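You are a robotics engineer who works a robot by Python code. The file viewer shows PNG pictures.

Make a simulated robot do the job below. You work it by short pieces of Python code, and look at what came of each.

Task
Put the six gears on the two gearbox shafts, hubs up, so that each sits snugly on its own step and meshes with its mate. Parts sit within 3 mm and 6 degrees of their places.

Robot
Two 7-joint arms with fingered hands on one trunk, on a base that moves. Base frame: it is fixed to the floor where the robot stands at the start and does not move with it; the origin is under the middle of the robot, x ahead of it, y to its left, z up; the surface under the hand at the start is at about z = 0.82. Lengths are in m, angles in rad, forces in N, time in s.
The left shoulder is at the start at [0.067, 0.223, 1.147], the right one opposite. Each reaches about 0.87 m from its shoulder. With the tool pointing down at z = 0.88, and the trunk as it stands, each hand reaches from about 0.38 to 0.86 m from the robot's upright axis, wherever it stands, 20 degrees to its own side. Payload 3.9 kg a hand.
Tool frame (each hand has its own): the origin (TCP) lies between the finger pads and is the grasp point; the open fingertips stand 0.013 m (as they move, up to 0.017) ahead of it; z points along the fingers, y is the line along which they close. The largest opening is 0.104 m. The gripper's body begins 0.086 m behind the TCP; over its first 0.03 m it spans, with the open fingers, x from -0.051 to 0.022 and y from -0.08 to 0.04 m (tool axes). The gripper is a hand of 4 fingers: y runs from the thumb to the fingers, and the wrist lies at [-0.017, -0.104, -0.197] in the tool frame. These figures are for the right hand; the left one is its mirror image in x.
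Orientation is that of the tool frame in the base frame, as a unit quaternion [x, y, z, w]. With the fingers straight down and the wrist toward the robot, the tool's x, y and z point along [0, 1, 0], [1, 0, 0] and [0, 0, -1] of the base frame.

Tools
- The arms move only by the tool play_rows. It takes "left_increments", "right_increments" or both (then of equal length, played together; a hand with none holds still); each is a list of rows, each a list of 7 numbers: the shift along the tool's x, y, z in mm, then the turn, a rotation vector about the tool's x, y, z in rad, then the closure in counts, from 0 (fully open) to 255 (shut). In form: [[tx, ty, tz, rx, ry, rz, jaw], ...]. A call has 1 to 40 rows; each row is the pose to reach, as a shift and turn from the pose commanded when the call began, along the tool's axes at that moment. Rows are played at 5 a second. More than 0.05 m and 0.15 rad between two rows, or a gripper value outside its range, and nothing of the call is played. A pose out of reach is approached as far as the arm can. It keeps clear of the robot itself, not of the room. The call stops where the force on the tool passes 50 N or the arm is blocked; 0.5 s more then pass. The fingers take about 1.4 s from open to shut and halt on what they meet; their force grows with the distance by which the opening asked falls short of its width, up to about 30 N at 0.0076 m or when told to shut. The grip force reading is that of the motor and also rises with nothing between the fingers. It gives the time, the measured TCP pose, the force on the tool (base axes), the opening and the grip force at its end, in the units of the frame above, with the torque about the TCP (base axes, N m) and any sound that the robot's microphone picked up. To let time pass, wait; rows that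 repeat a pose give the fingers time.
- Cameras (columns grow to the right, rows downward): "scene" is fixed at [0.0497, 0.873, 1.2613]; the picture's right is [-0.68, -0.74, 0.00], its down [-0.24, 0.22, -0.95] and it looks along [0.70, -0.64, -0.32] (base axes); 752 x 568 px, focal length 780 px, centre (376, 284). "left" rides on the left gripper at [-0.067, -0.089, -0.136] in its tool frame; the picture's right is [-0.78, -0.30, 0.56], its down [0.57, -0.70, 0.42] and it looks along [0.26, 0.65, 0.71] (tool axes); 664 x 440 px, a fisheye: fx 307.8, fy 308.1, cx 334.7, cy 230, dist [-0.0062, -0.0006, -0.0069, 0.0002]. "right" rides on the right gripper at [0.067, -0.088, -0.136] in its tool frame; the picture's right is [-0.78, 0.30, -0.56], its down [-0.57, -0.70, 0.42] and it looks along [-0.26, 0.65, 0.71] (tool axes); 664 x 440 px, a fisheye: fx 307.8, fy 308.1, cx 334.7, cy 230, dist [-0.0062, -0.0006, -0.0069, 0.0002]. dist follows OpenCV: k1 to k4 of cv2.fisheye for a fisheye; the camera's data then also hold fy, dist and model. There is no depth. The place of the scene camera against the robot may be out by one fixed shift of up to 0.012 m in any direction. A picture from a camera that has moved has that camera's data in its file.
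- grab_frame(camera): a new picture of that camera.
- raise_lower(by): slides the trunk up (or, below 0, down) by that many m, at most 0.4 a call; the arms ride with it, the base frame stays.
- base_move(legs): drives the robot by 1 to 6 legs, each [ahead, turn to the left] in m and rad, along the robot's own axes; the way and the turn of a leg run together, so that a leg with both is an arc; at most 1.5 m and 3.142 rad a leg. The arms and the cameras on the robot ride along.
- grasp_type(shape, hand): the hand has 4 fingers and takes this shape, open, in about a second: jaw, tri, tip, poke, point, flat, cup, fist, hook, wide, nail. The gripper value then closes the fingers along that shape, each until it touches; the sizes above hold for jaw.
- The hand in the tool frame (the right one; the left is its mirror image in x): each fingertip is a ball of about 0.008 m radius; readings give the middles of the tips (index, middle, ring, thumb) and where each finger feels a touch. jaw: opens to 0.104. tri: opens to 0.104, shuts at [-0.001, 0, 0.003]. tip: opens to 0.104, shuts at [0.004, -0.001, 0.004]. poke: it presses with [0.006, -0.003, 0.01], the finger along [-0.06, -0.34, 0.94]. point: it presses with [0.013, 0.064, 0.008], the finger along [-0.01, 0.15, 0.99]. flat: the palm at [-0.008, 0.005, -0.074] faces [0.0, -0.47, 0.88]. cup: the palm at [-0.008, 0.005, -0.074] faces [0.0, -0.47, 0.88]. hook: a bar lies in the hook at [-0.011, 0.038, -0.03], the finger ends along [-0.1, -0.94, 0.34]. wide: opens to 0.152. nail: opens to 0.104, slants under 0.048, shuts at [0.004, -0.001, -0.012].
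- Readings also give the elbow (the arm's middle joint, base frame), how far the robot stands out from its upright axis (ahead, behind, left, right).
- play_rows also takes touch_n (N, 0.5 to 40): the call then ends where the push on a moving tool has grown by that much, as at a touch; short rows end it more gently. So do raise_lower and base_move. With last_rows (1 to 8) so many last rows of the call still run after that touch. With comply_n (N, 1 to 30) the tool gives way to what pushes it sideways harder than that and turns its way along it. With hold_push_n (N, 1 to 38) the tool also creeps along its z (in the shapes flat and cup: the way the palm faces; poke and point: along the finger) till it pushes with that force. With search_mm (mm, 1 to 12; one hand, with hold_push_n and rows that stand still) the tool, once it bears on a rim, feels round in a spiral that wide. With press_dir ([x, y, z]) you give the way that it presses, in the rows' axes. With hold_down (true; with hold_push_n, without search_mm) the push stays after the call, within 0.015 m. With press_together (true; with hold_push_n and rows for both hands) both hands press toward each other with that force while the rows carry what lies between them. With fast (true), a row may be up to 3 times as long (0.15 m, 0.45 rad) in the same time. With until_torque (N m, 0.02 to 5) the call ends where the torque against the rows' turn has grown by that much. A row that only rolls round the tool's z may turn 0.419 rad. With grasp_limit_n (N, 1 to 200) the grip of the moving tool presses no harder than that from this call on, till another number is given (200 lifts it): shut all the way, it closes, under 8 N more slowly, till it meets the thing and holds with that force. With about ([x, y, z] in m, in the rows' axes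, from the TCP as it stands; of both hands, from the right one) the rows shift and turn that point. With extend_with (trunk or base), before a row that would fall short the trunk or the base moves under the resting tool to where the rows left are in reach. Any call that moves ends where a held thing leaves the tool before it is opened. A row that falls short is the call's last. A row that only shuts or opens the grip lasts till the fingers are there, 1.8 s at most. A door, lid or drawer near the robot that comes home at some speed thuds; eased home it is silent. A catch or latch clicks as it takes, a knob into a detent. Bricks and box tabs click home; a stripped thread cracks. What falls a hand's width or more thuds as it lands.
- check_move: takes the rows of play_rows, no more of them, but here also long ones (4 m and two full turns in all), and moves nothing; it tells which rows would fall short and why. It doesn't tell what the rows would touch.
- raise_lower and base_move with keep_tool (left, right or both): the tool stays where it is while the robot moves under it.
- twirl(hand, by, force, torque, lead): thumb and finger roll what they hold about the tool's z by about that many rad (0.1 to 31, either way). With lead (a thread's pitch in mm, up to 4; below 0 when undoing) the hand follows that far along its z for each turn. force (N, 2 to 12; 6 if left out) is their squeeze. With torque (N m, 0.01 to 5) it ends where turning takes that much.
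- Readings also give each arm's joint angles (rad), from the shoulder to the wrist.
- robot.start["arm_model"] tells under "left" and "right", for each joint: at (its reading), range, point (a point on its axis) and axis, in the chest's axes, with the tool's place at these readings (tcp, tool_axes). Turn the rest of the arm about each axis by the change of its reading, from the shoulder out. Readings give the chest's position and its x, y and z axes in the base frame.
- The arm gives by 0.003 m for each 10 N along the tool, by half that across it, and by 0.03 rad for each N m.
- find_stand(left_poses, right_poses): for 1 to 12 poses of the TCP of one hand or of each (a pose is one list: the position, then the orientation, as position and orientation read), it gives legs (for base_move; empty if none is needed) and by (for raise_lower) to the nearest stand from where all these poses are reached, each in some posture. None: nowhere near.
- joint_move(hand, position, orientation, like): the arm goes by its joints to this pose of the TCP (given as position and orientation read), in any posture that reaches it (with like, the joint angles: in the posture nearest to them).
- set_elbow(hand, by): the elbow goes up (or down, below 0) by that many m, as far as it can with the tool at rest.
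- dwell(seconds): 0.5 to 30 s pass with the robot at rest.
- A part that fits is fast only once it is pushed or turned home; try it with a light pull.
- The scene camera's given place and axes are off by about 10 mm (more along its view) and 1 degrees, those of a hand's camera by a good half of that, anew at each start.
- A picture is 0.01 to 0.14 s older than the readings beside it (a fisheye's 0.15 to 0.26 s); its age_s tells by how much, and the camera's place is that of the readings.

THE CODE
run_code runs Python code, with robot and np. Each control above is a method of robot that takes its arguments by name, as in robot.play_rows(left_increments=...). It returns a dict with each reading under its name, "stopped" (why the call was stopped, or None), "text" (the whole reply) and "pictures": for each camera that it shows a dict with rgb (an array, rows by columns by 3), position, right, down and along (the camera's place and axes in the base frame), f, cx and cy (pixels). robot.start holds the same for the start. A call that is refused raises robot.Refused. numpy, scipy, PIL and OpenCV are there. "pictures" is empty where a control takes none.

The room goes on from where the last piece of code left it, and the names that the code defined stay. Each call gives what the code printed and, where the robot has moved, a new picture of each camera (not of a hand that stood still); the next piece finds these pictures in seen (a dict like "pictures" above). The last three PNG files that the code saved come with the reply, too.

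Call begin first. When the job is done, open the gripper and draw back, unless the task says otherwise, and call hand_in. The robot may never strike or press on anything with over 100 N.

Request:
begin()

```text
The code runs in /workdir/runs/start0.
clock: 0.0
left_position: [0.3668, 0.482, 1.1107]
left_orientation: [0.707, 0.707, 0.0, 0.0]
left_wrist_force: [0.8, -0.6, -0.1]
left_ft_torque: [-0.02, 0.02, 0.0]
left_grip_width: 0.1034
left_grasp_force: 0.1
left_shape: jaw
left_fingertips: [[-0.0119, 0.0601, 0.003], [0.0112, 0.0598, 0.0039], [0.0353, 0.0601, -0.0006], [-0.0005, -0.0592, 0.0009]]
left_joint angles: [-0.141, 1.038, 0.986, 2.276, 1.389, -1.895, 0.229]
left_elbow: [0.057, 0.4865, 1.0222]
right_position: [0.5005, 0.1011, 1.1092]
right_orientation: [0.707, 0.707, 0.001, 0.0]
right_wrist_force: [0.6, 0.3, -0.1]
right_ft_torque: [-0.02, 0.03, -0.03]
right_grip_width: 0.1038
right_grasp_force: 0.0
right_shape: jaw
right_fingertips: [[0.0122, 0.0594, 0.0035], [-0.011, 0.0597, 0.004], [-0.0357, 0.0593, -0.0001], [0.0004, -0.0599, 0.0006]]
right_joint angles: [1.826, 0.627, -1.159, 1.588, -1.869, 1.613, -1.815]
right_elbow: [0.3586, -0.2578, 1.27]
trunk travel left (down, up): [-0.6, 0.34]
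robot x, y, heading: [-0.0021, 0.0018, 0.002]
stands out: [0.579, 0.235, 0.551, 0.316]
chest position: [0.0004, 0.0003, 1.1484]
chest axes: [[1.0, 0.0, -0.0001], [0.0, 1.0, -0.0002], [0.0001, 0.0002, 1.0]]
at 0 s; pictures: scene, right, left
```

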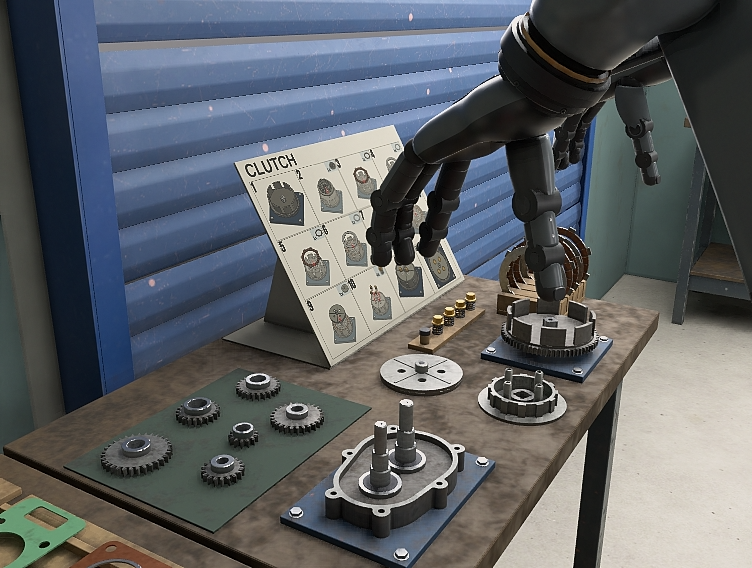

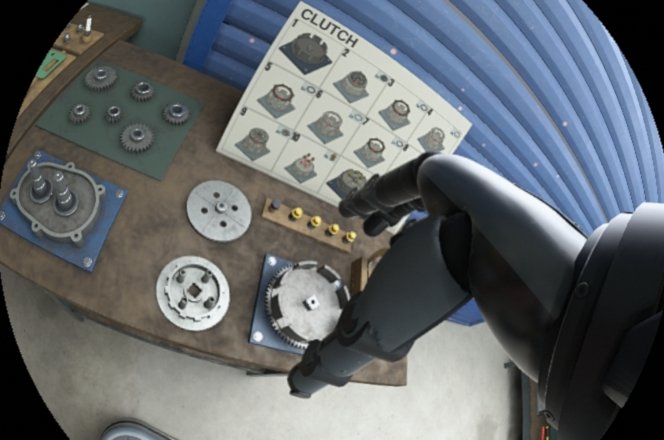

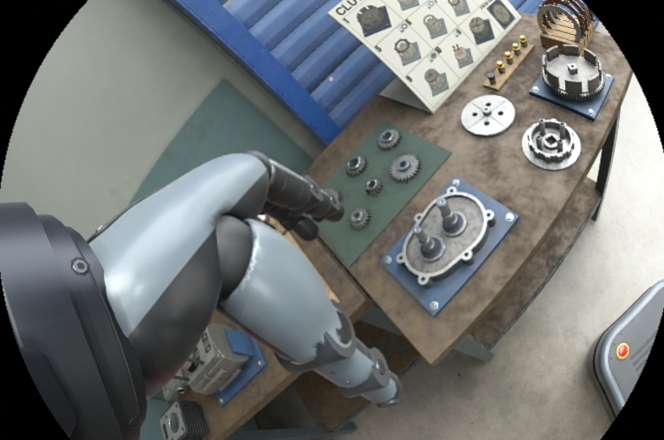

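```python
import numpy as np, cv2
from PIL import Image
s=robot.start
print(s.keys())
for k,v in s['pictures'].items():
    print(k,{a:(b if a!='rgb' else b.shape) for a,b in v.items()})
print(s['arm_model'])
im=s['pictures']['scene']['rgb']
Image.fromarray(im[340:568,40:520]).resize((1440,684),Image.LANCZOS).save('a.png')
```

```text
dict_keys(['stopped', 'text', 'clock', 'left_position', 'left_orientation', 'left_wrist_force', 'left_ft_torque', 'left_grip_width', 'left_grasp_force', 'left_shape', 'left_fingertips', 'left_joint angles', 'left_elbow', 'right_position', 'right_orientation', 'right_wrist_force', 'right_ft_torque', 'right_grip_width', 'right_grasp_force', 'right_shape', 'right_fingertips', 'right_joint angles', 'right_elbow', 'trunk travel left (down, up)', 'robot x, y, heading', 'stands out', 'chest position', 'chest axes', 'pictures', 'arm_model'])
scene {'position': array([0.0497, 0.873 , 1.2613]), 'right': array([-0.6752, -0.7377,  0.    ]), 'down': array([-0.2372,  0.2172, -0.9469]), 'along': array([ 0.6985, -0.6393, -0.3216]), 'f': 780.3, 'cx': 376.0, 'cy': 284.0, 'age_s': 0.093, 'rgb': (568, 752, 3)}
right {'position': array([0.4134, 0.1691, 1.2453]), 'right': array([ 0.2971, -0.7763,  0.556 ]), 'down': array([-0.7015, -0.5725, -0.4244]), 'along': array([ 0.6478, -0.2639, -0.7146]), 'f': 307.8, 'cx': 334.7, 'cy': 230.0, 'fy': 308.1, 'dist': array([-0.0062, -0.0006, -0.0069,  0.0002]), 'model': 'fisheye', 'age_s': 0.182, 'rgb': (440, 664, 3)}
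left {'position': array([0.2783, 0.4147, 1.247 ]), 'right': array([-0.2954, -0.7773, -0.5555]), 'down': array([-0.7012,  0.5713, -0.4264]), 'along': array([ 0.6488,  0.2635, -0.7138]), 'f': 307.8, 'cx': 334.7, 'cy': 230.0, 'fy': 308.1, 'dist': array([-0.0062, -0.0006, -0.0069,  0.0002]), 'model': 'fisheye', 'age_s': 0.216, 'rgb': (440, 664, 3)}
{'left': {'at': [-0.14207, 1.0383, 0.98524, 2.27521, 1.38963, -1.89543, 0.22916], 'range': [[-1.15192, 2.96706], [-0.40143, 2.56563], [-2.56563, 2.56563], [0.03491, 2.51327], [-2.86234, 2.86234], [-2.00713, 2.00713], [-3.00197, 3.00197]], 'point': [[0.0698, 0.1533, 0.0001], [0.0669, 0.2228, 0.0003], [0.0579, 0.2973, -0.0431], [0.0553, 0.4847, -0.1254], [0.1245, 0.4893, -0.036], [0.262, 0.4993, 0.1602], [0.2951, 0.4994, 0.1163]], 'axis': [[0.0, -0.9553, -0.2957], [0.99, 0.0418, -0.1351], [0.1046, -0.8595, 0.5004], [0.7725, -0.2467, -0.5852], [-0.545, 0.2154, -0.8103], [-0.1814, -0.9738, -0.1368], [-0.602, 0.0, 0.7985]], 'slides': [False, False, False, False, False, False, False], 'tcp': [0.3665, 0.4826, -0.0364], 'tool_axes': [[0.0, 1.0, 0.0], [1.0, 0.0, 0.0002], [0.0002, 0.0, -1.0]]}, 'right': {'at': [1.82561, 0.62588, -1.15872, 1.58808, -1.86855, 1.61303, -1.81462], 'range': [[-1.15192, 2.96706], [-0.40143, 2.56563], [-2.56563, 2.56563], [0.03491, 2.51327], [-2.86234, 2.86234], [-2.00713, 2.00713], [-3.00197, 3.00197]], 'point': [[0.0698, -0.1537, 0.0001], [0.0897, -0.2157, 0.0246], [0.1692, -0.2361, 0.0526], [0.3602, -0.255, 0.1235], [0.4059, -0.1557, 0.1527], [0.3969, 0.0838, 0.1583], [0.43, 0.0839, 0.1143]], 'axis': [[0.0, -0.9554, 0.2954], [0.2522, -0.2858, -0.9245], [0.9167, -0.2354, 0.3229], [-0.3552, -0.1102, 0.9283], [0.1671, 0.9696, 0.1791], [-0.775, 0.2414, -0.584], [0.6019, 0.0003, -0.7986]], 'slides': [False, False, False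, False, False, False, False], 'tcp': [0.5013, 0.1007, -0.0383], 'tool_axes': [[-0.0001, 1.0, 0.0002], [1.0, 0.0001, 0.0001], [0.0001, 0.0002, -1.0]]}}
at 0 s; pictures: a.png
```

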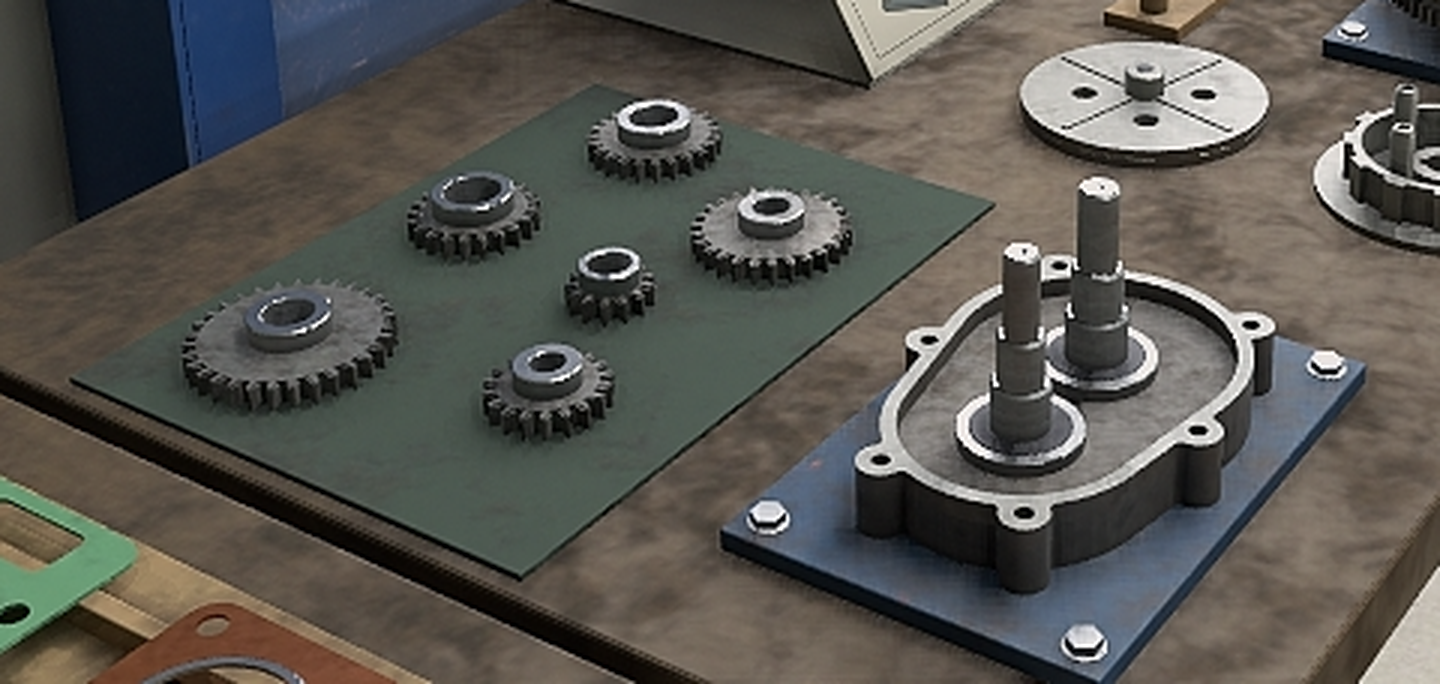

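```python
from scipy.spatial.transform import Rotation as Rot
from scipy.optimize import least_squares
np.set_printoptions(precision=4,suppress=True,linewidth=160)
def camR(c): return np.array([c['right'],c['down'],c['along']],float).T
def ray(c,uv):
    uv=np.atleast_2d(np.array(uv,float))
    if c.get('model')=='fisheye':
        K=np.array([[c['f'],0,c['cx']],[0,c['fy'],c['cy']],[0,0,1]])
        x=(uv[:,0]-c['cx'])/c['f'];y=(uv[:,1]-c['cy'])/c['fy']
        td=np.hypot(x,y);t=td.copy();k=c['dist']
        for i in range(10):
            t=td/(1+k[0]*t**2+k[1]*t**4+k[2]*t**6+k[3]*t**8)
        sc=np.sin(t)/np.maximum(td,1e-9)
        d=np.c_[x*sc,y*sc,np.cos(t)]
    else:
        d=np.c_[(uv[:,0]-c['cx'])/c['f'],(uv[:,1]-c['cy'])/c['f'],np.ones(len(uv))]
        d/=np.linalg.norm(d,axis=1)[:,None]
    return d@camR(c).T
def proj(c,P):
    P=np.atleast_2d(P);q=(P-c['position'])@camR(c)
    if c.get('model')=='fisheye':
        r=np.hypot(q[:,0],q[:,1]);t=np.arctan2(r,q[:,2]);k=c['dist']
        td=t*(1+k[0]*t**2+k[1]*t**4+k[2]*t**6+k[3]*t**8)
        return np.c_[c['cx']+c['f']*td*q[:,0]/np.maximum(r,1e-12),c['cy']+c['fy']*td*q[:,1]/np.maximum(r,1e-12)]
    return np.c_[c['cx']+c['f']*q[:,0]/q[:,2],c['cy']+c['f']*q[:,1]/q[:,2]]
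def onz(c,uv,z):
    d=ray(c,uv);t=(z-c['position'][2])/d[:,2]
    return c['position']+d*t[:,None]
def tri(obs):
    A=np.zeros((3,3));b=np.zeros(3)
    for c,uv in obs:
        d=ray(c,uv)[0];M=np.eye(3)-np.outer(d,d);A+=M;b+=M@c['position']
    p=np.linalg.solve(A,b)
    return p,[ (proj(c,p)[0]-uv).round(1) for c,uv in obs]
P0=s['pictures']
sc,L,R_=P0['scene'],P0['left'],P0['right']
def z2(u,v): return (40+u/3,340+v/3)
pts={'A':[(sc,z2(289,311)),(R_,(100,73))],
'B':[(sc,z2(473,190)),(R_,(142,87)),(L,(355,162))],
'C':[(sc,z2(654,117)),(R_,(176,109)),(L,(388,136))],
'D':[(sc,z2(771,206)),(R_,(136,134)),(L,(405,164))],
'E':[(sc,z2(609,263)),(R_,(113,110)),(L,(372,183))],
'F':[(sc,z2(548,360)),(R_,(78,110)),(L,(358,213))],
'S1':[(sc,z2(1021,251)),(R_,(32,163)),(L,(418,231))],
'S2':[(sc,z2(1099,187)),(R_,(58,175)),(L,(441,201))]}
for k,o in pts.items(): print(k,*tri(o))
```

```text
A [0.7464 0.5736 0.8421] [array([0.1, 0.3]), array([ 0.1, -0.2])]
B [0.7802 0.4752 0.8387] [array([5.2, 2.4]), array([0.9, 2.3]), array([-5.2, -0.5])]
C [0.7858 0.387  0.8383] [array([5.5, 2.8]), array([0.7, 2.6]), array([-5.8, -1.1])]
D [0.6908 0.3974 0.8379] [array([6.9, 3.2]), array([1. , 2.1]), array([-6.4, -1.1])]
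E [0.6984 0.468  0.839 ] [array([4.9, 1.7]), array([0.9, 2.4]), array([-5.1, -0.5])]
F [0.6557 0.5193 0.839 ] [array([6. , 2.2]), array([1.5, 1.2]), array([-4.9,  0.2])]
S1 [0.5086 0.4393 0.9085] [array([6.7, 4.1]), array([-0.1,  2.4]), array([-6.8, -3.4])]
S2 [0.5233 0.3918 0.9096] [array([6.2, 2.3]), array([0.6, 2.5]), array([-6.6, -1.8])]
at 0 s; pictures: none, as the robot has not moved
```

```python
print('table edge L',onz(L,[(432,364),(520,275),(590,180),(630,80)],0.82))
print('table edge R',onz(R_,[(406,385),(250,370),(100,320),(10,260)],0.82))
print('base L',onz(L,[(592,360),(622,351),(610,420)],0.25))
print('mat',onz(sc,[z2(72,380),z2(596,85),z2(994,205),z2(520,575)],0.822))
print('plate',onz(sc,[z2(722,530),z2(1365,365),z2(1110,675)],0.828))
def Rdown(yaw):
    return Rot.from_euler('z',yaw).as_matrix()@np.array([[0,1,0],[1,0,0],[0,0,-1.]])
def pose(p,R): return list(map(float,p))+list(map(float,Rot.from_matrix(R).as_quat()))
ps=[pose(p,Rdown(0.3)) for p in [(0.746,0.574,0.83),(0.78,0.475,0.83),(0.786,0.387,0.83),(0.746,0.574,0.98),(0.786,0.387,0.98),(0.509,0.439,0.85),(0.523,0.392,0.85),(0.509,0.439,0.98),(0.523,0.392,0.98)]]
r=robot.find_stand(left_poses=ps);print(r['text'])
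```

```text
table edge L [[ 0.3572  0.5168  0.82  ]
 [ 0.3967  0.3488  0.82  ]
 [ 0.4403  0.163   0.82  ]
 [ 0.5251 -0.1077  0.82  ]]
table edge R [[ 0.5867 -0.2448  0.82  ]
 [ 0.4923  0.0469  0.82  ]
 [ 0.4369  0.2566  0.82  ]
 [ 0.4074  0.4217  0.82  ]]
base L [[ 0.185   0.2101  0.25  ]
 [ 0.1406  0.1123  0.25  ]
 [-0.0233  0.24    0.25  ]]
mat [[0.7879 0.6357 0.822 ]
 [0.8701 0.3694 0.822 ]
 [0.6678 0.3149 0.822 ]
 [0.5891 0.5789 0.822 ]]
plate [[0.5593 0.5255 0.828 ]
 [0.4865 0.3065 0.828 ]
 [0.4314 0.4851 0.828 ]]
legs: [[0.0, 0.464], [0.1677, 0.0], [0.0, -0.464]]
by: 0.0
at 0 s; pictures: scene
```

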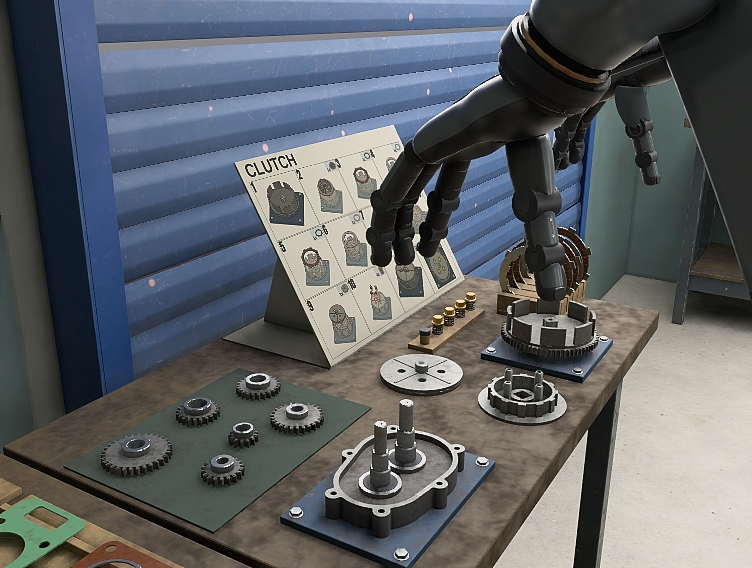

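```python
r=robot.base_move(legs=[[0,0.3],[0.15,0]])
print(r['text'])
```

```text
clock: 2.5
left_position: [0.3469, 0.6121, 1.1111]
left_orientation: [0.593, 0.805, 0.001, 0.0]
left_wrist_force: [-0.2, 0.2, -0.6]
left_ft_torque: [0.03, -0.02, 0.03]
left_grip_width: 0.1034
left_grasp_force: 0.2
left_shape: jaw
left_fingertips: [[-0.0119, 0.0601, 0.003], [0.0112, 0.0598, 0.0039], [0.0353, 0.0601, -0.0006], [-0.0005, -0.0592, 0.0009]]
left_joint angles: [-0.143, 1.038, 0.986, 2.274, 1.389, -1.895, 0.229]
left_elbow: [0.0484, 0.523, 1.0224]
right_position: [0.5885, 0.2877, 1.1099]
right_orientation: [0.593, 0.805, 0.001, 0.0]
right_wrist_force: [0.2, -0.8, -0.7]
right_ft_torque: [-0.02, -0.03, 0.0]
right_grip_width: 0.1037
right_grasp_force: 0.0
right_shape: jaw
right_fingertips: [[0.0122, 0.0594, 0.0035], [-0.011, 0.0597, 0.004], [-0.0353, 0.0603, -0.0002], [0.0004, -0.0599, 0.0006]]
right_joint angles: [1.826, 0.627, -1.159, 1.588, -1.869, 1.613, -1.815]
right_elbow: [0.5591, -0.0965, 1.2696]
trunk travel left (down, up): [-0.6, 0.34]
robot x, y, heading: [0.1362, 0.0422, 0.306]
stands out: [0.576, 0.239, 0.551, 0.316]
chest position: [0.1385, 0.0435, 1.148]
chest axes: [[0.9555, 0.295, 0.0024], [-0.295, 0.9555, -0.0001], [-0.0024, -0.0006, 1.0]]
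at 2 s; pictures: scene, right, left
```

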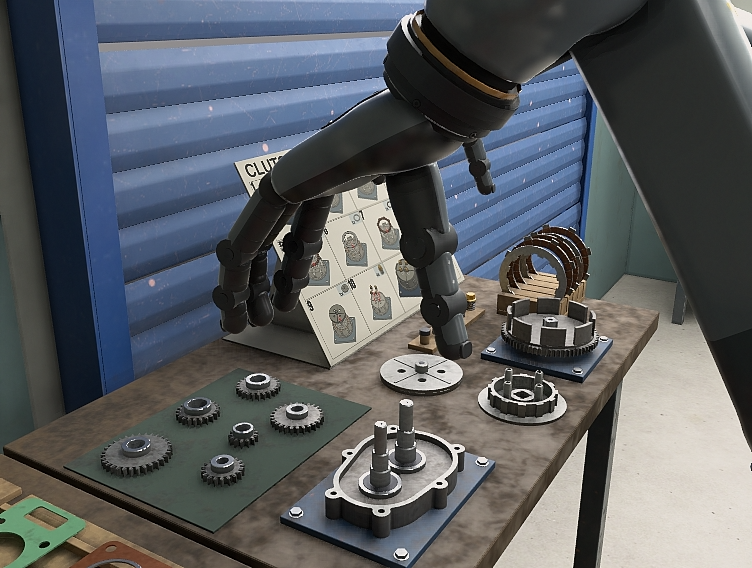

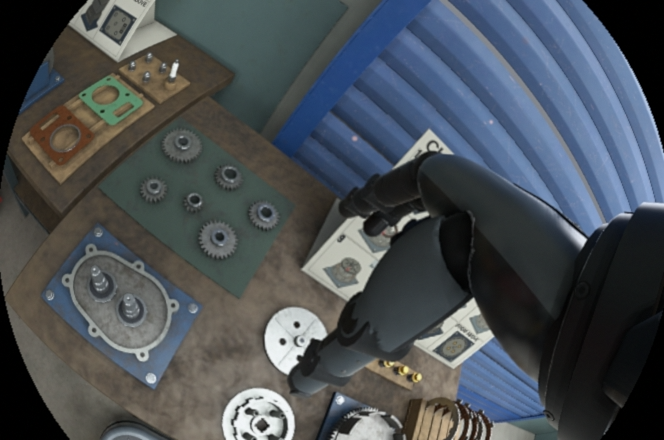

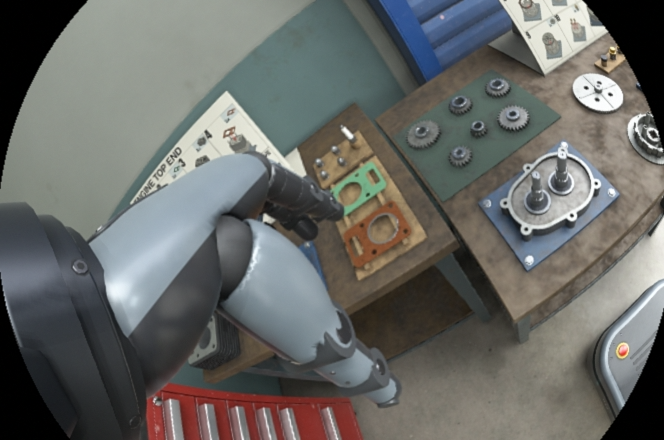

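```python
import pickle,time
last=r
JAW={'left':0,'right':0}
def cur(h='left'):
    return np.array(last[h+'_position'],float),Rot.from_quat(last[h+'_orientation']).as_matrix()
def brief(r,h='left'):
    print('t',r['clock'],'stop:',r['stopped'],'| p',r[h+'_position'],'F',r[h+'_wrist_force'],'T',r[h+'_ft_torque'],'w',r[h+'_grip_width'],'gf',r[h+'_grasp_force'])
def mkrows(p,R,h='left',step=0.03,astep=0.1,jaw=None,hold=0):
    p0,R0=cur(h)
    if R is None:R=R0
    d=R0.T@(np.array(p)-p0);rv=Rot.from_matrix(R0.T@R).as_rotvec()
    n=int(max(1,np.ceil(np.linalg.norm(d)/step),np.ceil(np.linalg.norm(rv)/astep)))
    j=JAW[h] if jaw is None else jaw
    rows=[list(map(float,np.r_[d*1000*i/n,rv*i/n]))+[j] for i in range(1,n+1)]
    return rows+[rows[-1]]*hold
def play(rows,h='left',q=False,**kw):
    global last
    last=robot.play_rows(**{h+'_increments':rows},**kw)
    JAW[h]=rows[-1][6]
    if not q: brief(last,h)
    return last
def go(p,R=None,h='left',step=0.03,astep=0.1,jaw=None,hold=0,q=False,**kw):
    return play(mkrows(p,R,h,step,astep,jaw,hold),h,q,**kw)
def chk(p,R=None,h='left'):
    print(robot.check_move(**{h+'_increments':mkrows(p,R,h)})['text'])
def grab(c):
    return robot.grab_frame(camera=c)['pictures'][c]
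U=np.array([np.cos(.3),np.sin(.3),0]);V=np.array([-np.sin(.3),np.cos(.3),0]);Z=np.array([0,0,1.])
def W(u,v,z): return u*U+v*V+z*Z
chk(W(0.60,-0.15,1.11),Rdown(0.3),'right')
go(W(0.60,-0.15,1.11),Rdown(0.3),'right')
print(last['text'])
chk(W(0.62,0.33,1.03),Rdown(0.3))
```

```text
every row is in reach
right fingertips at the last pose, as now bent (base frame): [[0.672, 0.063, 1.106], [0.68, 0.041, 1.105], [0.687, 0.018, 1.109], [0.562, 0.016, 1.108]]
t 4.8 stop: None | p [0.6195, 0.035, 1.1074] F [0.0, -0.1, 0.1] T [-0.05, -0.01, 0.02] w 0.1037 gf 0.1
clock: 4.8
left_position: [0.3499, 0.6142, 1.1098]
left_orientation: [0.594, 0.805, 0.0, 0.0]
left_wrist_force: [0.3, -0.6, 0.6]
left_ft_torque: [-0.01, 0.03, 0.02]
left_grip_width: 0.1034
left_grasp_force: 0.1
left_shape: jaw
left_fingertips: [[-0.0119, 0.0601, 0.003], [0.0112, 0.0598, 0.0039], [0.0353, 0.0601, -0.0006], [-0.0005, -0.0592, 0.0009]]
left_joint angles: [-0.141, 1.038, 0.986, 2.274, 1.389, -1.895, 0.229]
left_elbow: [0.0484, 0.523, 1.0224]
right_position: [0.6195, 0.035, 1.1074]
right_orientation: [0.593, 0.805, 0.001, 0.0]
right_wrist_force: [0.0, -0.1, 0.1]
right_ft_torque: [-0.05, -0.01, 0.02]
right_grip_width: 0.1037
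right_grasp_force: 0.1
right_shape: jaw
right_fingertips: [[0.0122, 0.0594, 0.0035], [-0.011, 0.0597, 0.004], [-0.0353, 0.0603, -0.0002], [0.0004, -0.0599, 0.0006]]
right_joint angles: [1.501, 1.569, -0.953, 2.183, -1.632, 1.431, -2.121]
right_elbow: [0.4749, -0.3482, 1.2544]
right joints allow a turn about the tool's z of: [5.411, -0.524]
trunk travel left (down, up): [-0.6, 0.34]
robot x, y, heading: [0.1362, 0.0422, 0.305]
stands out: [0.532, 0.239, 0.552, 0.54]
chest position: [0.1421, 0.0447, 1.1468]
chest axes: [[0.9557, 0.2945, -0.0006], [-0.2945, 0.9557, -0.0007], [0.0004, 0.0009, 1.0]]
every row is in reach
left fingertips at the last pose, as now bent (base frame): [[0.554, 0.503, 1.028], [0.548, 0.526, 1.027], [0.541, 0.549, 1.031], [0.436, 0.48, 1.03]]
at 5 s; pictures: scene, right, left
```

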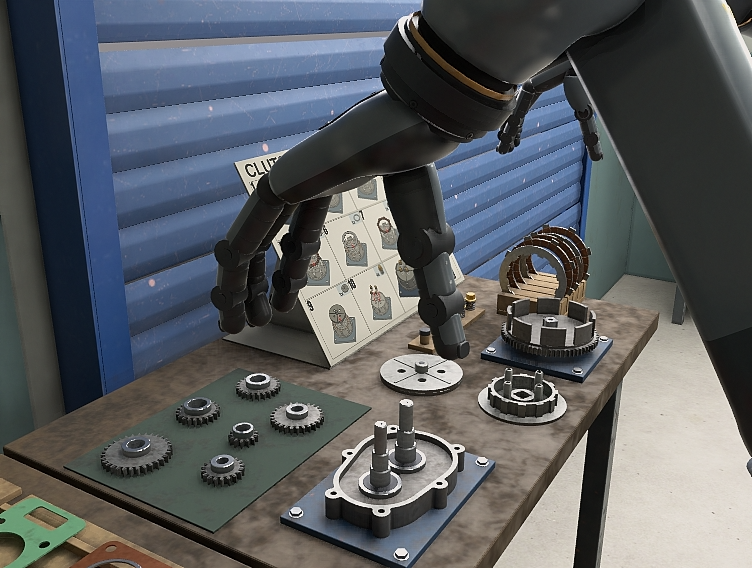

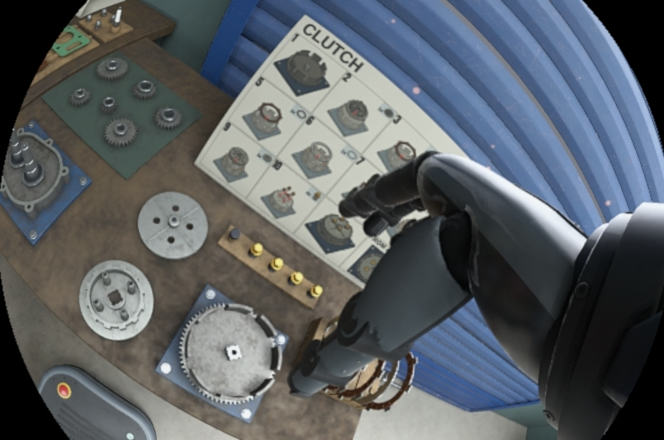

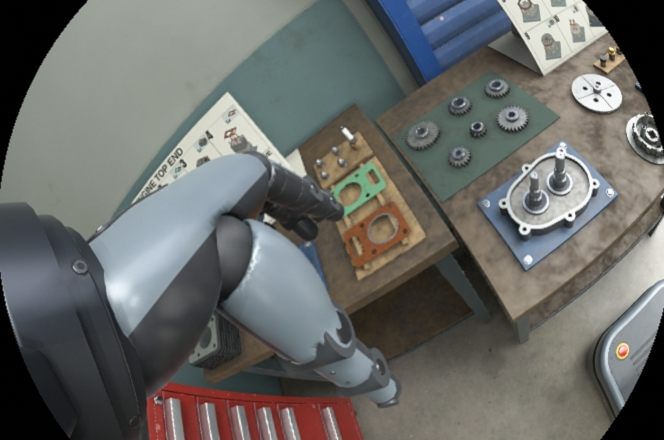

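```python
views=[]
def snap(name=None,cam='left'):
    global last
    r=robot.grab_frame(camera=cam)
    c=dict(r['pictures'][cam])
    if cam!='scene':
        if cam+'_position' in r: last={**last,**r}
        c['tp'],c['tR']=cur(cam)
    c['name']=name;c['cam']=cam
    views.append(c);return c
def save(c,fn,box=None,k=2):
    im=c['rgb'] if isinstance(c,dict) else c
    if box is not None:
        x0,y0,x1,y1=box;im=im[max(y0,0):y1,max(x0,0):x1]
    Image.fromarray(im).resize((int(im.shape[1]*k),int(im.shape[0]*k)),Image.BICUBIC).save(fn)
go(W(0.62,0.33,1.03),Rdown(0.3),hold=2)
print(last['left_elbow'],last['left_joint angles'])
c=snap('v0');save(c,'a.png')
go(W(0.80,0.33,0.95),Rdown(0.3),hold=2)
print(last['left_elbow'],last['left_joint angles'])
c=snap('v1');save(c,'b.png')
```

```text
t 6.8 stop: None | p [0.493, 0.4981, 1.0308] F [-0.3, 0.5, -0.7] T [0.02, -0.04, -0.01] w 0.1034 gf 0.0
[0.0681, 0.5528, 1.0958] [-0.106, 1.361, 0.342, 2.424, 1.168, -1.408, 0.747]
t 8.8 stop: None | p [0.6672, 0.5505, 0.9517] F [-0.8, 0.0, 0.0] T [-0.02, 0.0, -0.01] w 0.1034 gf 0.0
[0.2198, 0.552, 1.0754] [0.642, 1.148, -0.522, 1.782, 0.941, -1.21, 0.634]
at 9 s; pictures: scene, left, a.png, b.png
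```

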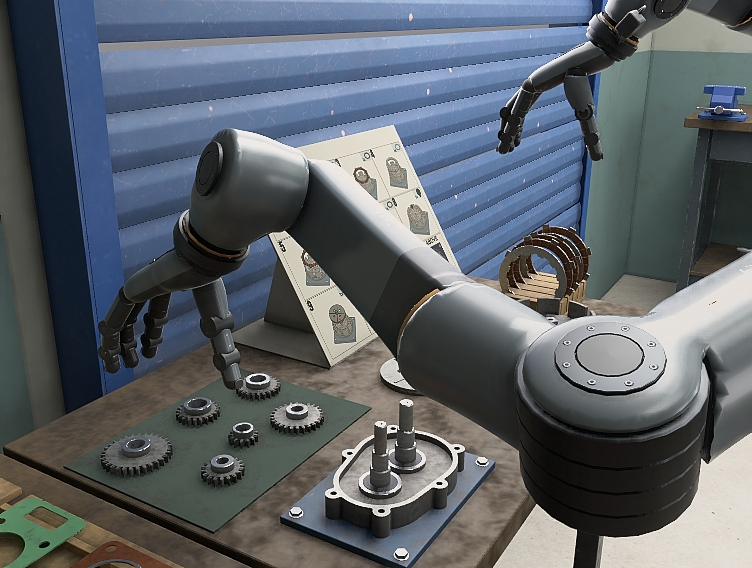

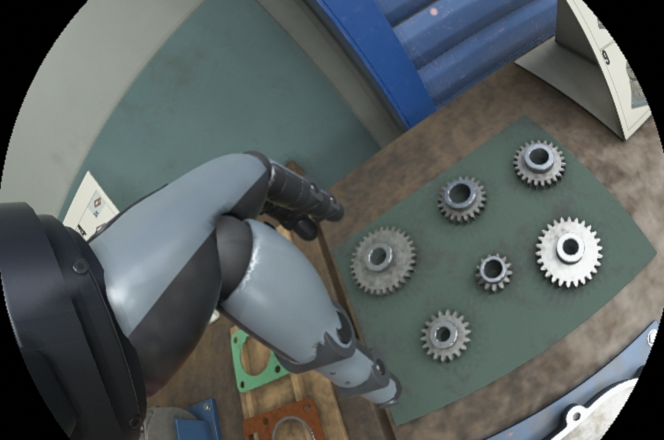

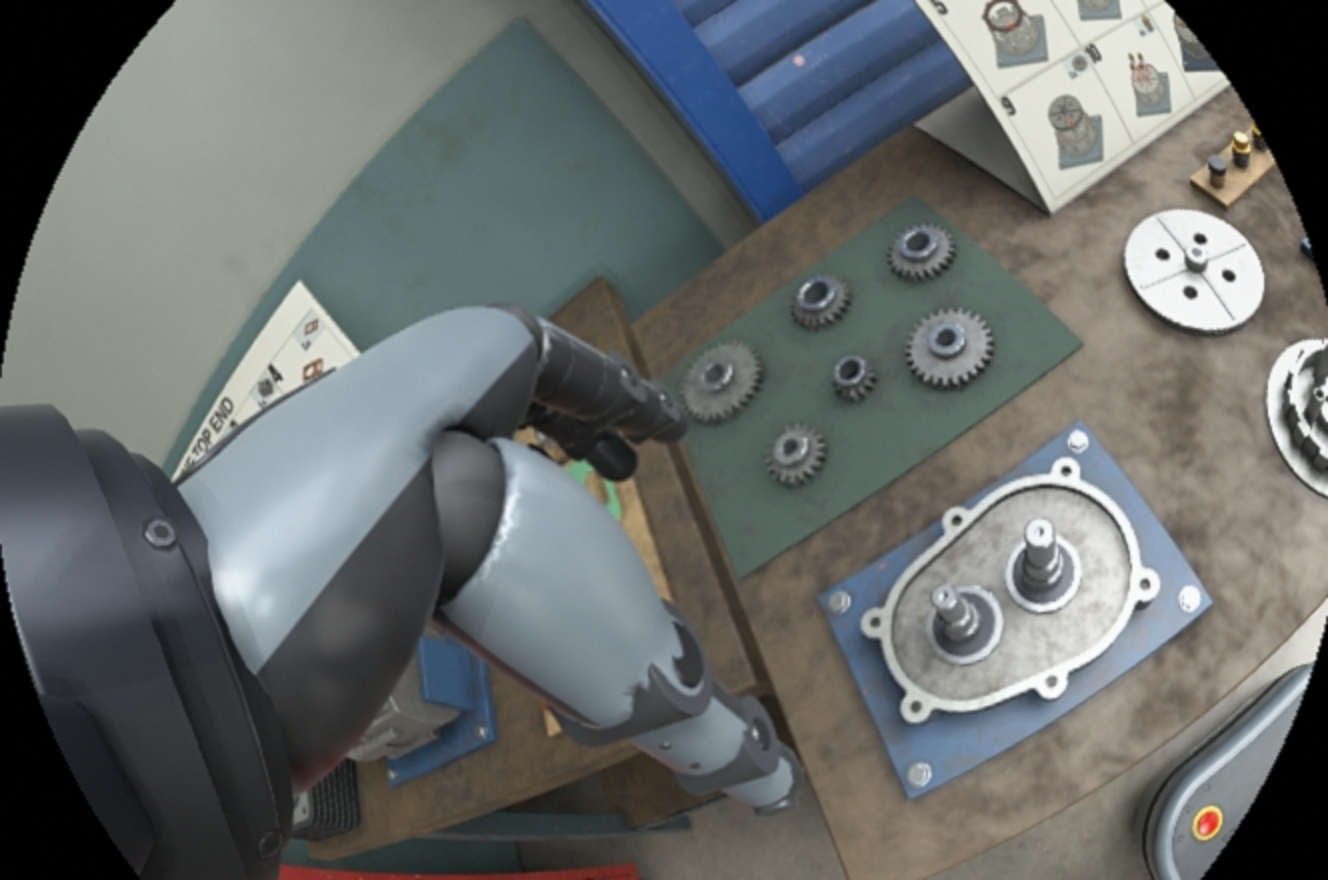

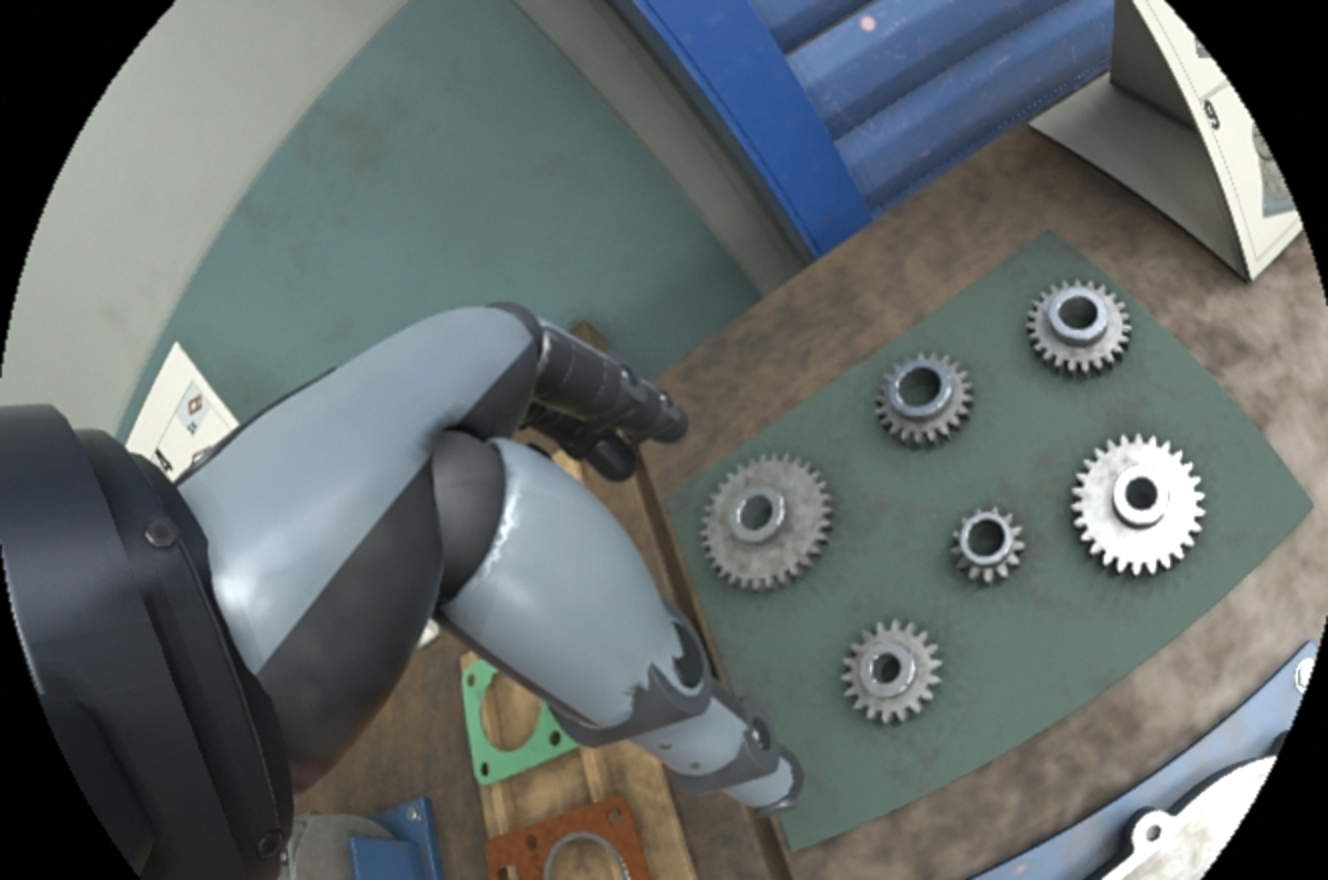

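```python
def Rt(yaw,ax=0,ay=0):
    return Rdown(yaw)@Rot.from_rotvec([ax,ay,0]).as_matrix()
plan=[(W(0.82,0.27,0.89),Rt(0.3)),(W(0.86,0.26,0.90),Rt(0.3)),(W(0.80,0.20,0.95),Rt(-0.3)),(W(0.76,0.33,0.97),Rt(0.8)),
(W(0.72,0.28,1.0),Rt(0.3,0.3,0)),(W(0.68,0.28,1.0),Rt(0.3,0,0.3)),(W(0.64,0.30,0.96),Rt(0.3)),(W(0.62,0.25,0.96),Rt(-0.3)),(W(0.58,0.32,0.97),Rt(0.8)),(W(0.56,0.28,0.97),Rt(0.3))]
for i,(p,R) in enumerate(plan):
    t=robot.check_move(left_increments=mkrows(p,R))['text']
    if 'every row is in reach' not in t: print(i,t);continue
    go(p,R,hold=3);print('   elbow',last['left_elbow'])
    if last['stopped']:break
    snap('v%d'%(i+2))
ims=[v['rgb'] for v in views]
while len(ims)%6: ims.append(np.zeros_like(ims[0]))
for k in range(len(ims)//6):
    Image.fromarray(np.vstack([np.hstack(ims[6*k+2*j:6*k+2*j+2]) for j in range(3)])).save('m%d.png'%k)
```

```text
t 10.1 stop: None | p [0.7042, 0.5003, 0.8883] F [-0.2, 0.1, -0.5] T [0.0, 0.02, -0.03] w 0.1034 gf 0.0
   elbow [0.2533, 0.5297, 1.038]
t 11.3 stop: None | p [0.7449, 0.5015, 0.8994] F [0.3, -1.1, 0.2] T [0.01, -0.02, 0.01] w 0.1034 gf 0.0
   elbow [0.2922, 0.5122, 1.0449]
t 13.1 stop: None | p [0.7032, 0.4283, 0.9509] F [0.2, -0.3, 0.3] T [-0.01, 0.01, -0.01] w 0.1034 gf 0.1
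   elbow [0.2715, 0.5347, 1.0673]
t 16.0 stop: None | p [0.6309, 0.5413, 0.9699] F [-0.8, -0.4, -0.6] T [0.05, 0.0, 0.02] w 0.1034 gf 0.2
   elbow [0.2141, 0.5573, 1.0788]
t 17.9 stop: None | p [0.6067, 0.4793, 0.9996] F [0.0, -0.5, 0.5] T [-0.05, 0.01, 0.0] w 0.1034 gf 0.1
   elbow [0.2386, 0.5514, 1.0939]
t 19.7 stop: None | p [0.5659, 0.4681, 1.0001] F [-0.4, -0.7, -0.6] T [-0.03, 0.0, -0.04] w 0.1034 gf 0.0
   elbow [0.1823, 0.564, 1.1078]
t 21.2 stop: None | p [0.5228, 0.4748, 0.9615] F [0.2, 0.3, 0.1] T [0.02, 0.03, 0.0] w 0.1034 gf 0.1
   elbow [0.082, 0.56, 1.1101]
t 23.2 stop: None | p [0.5194, 0.4232, 0.9569] F [0.9, -0.5, 0.9] T [-0.03, 0.0, -0.01] w 0.1034 gf 0.1
   elbow [0.0866, 0.5587, 1.1087]
8 left hand would fall short: row 11, 12 (row 11: joint 4, 6 at its end (1 is at the shoulder); short by 0.005 m and 0.052 rad; another posture of the arm reaches the last pose; with extend_with the robot looks for a place from which the rows are in reach)
left fingertips at the last pose, as now bent (base frame): [[0.508, 0.511, 0.968], [0.492, 0.528, 0.967], [0.475, 0.544, 0.971], [0.416, 0.434, 0.97]]
9 left hand would fall short: row 4, 5, 6, 7 (row 4: joint 1, 4 at its end (1 is at the shoulder); short by 0.004 m and 0.035 rad; another posture of the arm reaches the last pose; with extend_with the robot looks for a place from which the rows are in reach)
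left fingertips at the last pose, as now bent (base frame): [[0.51, 0.439, 0.968], [0.505, 0.461, 0.967], [0.498, 0.484, 0.971], [0.393, 0.415, 0.97]]
at 23 s; pictures: scene, left, m0.png, m1.png
```

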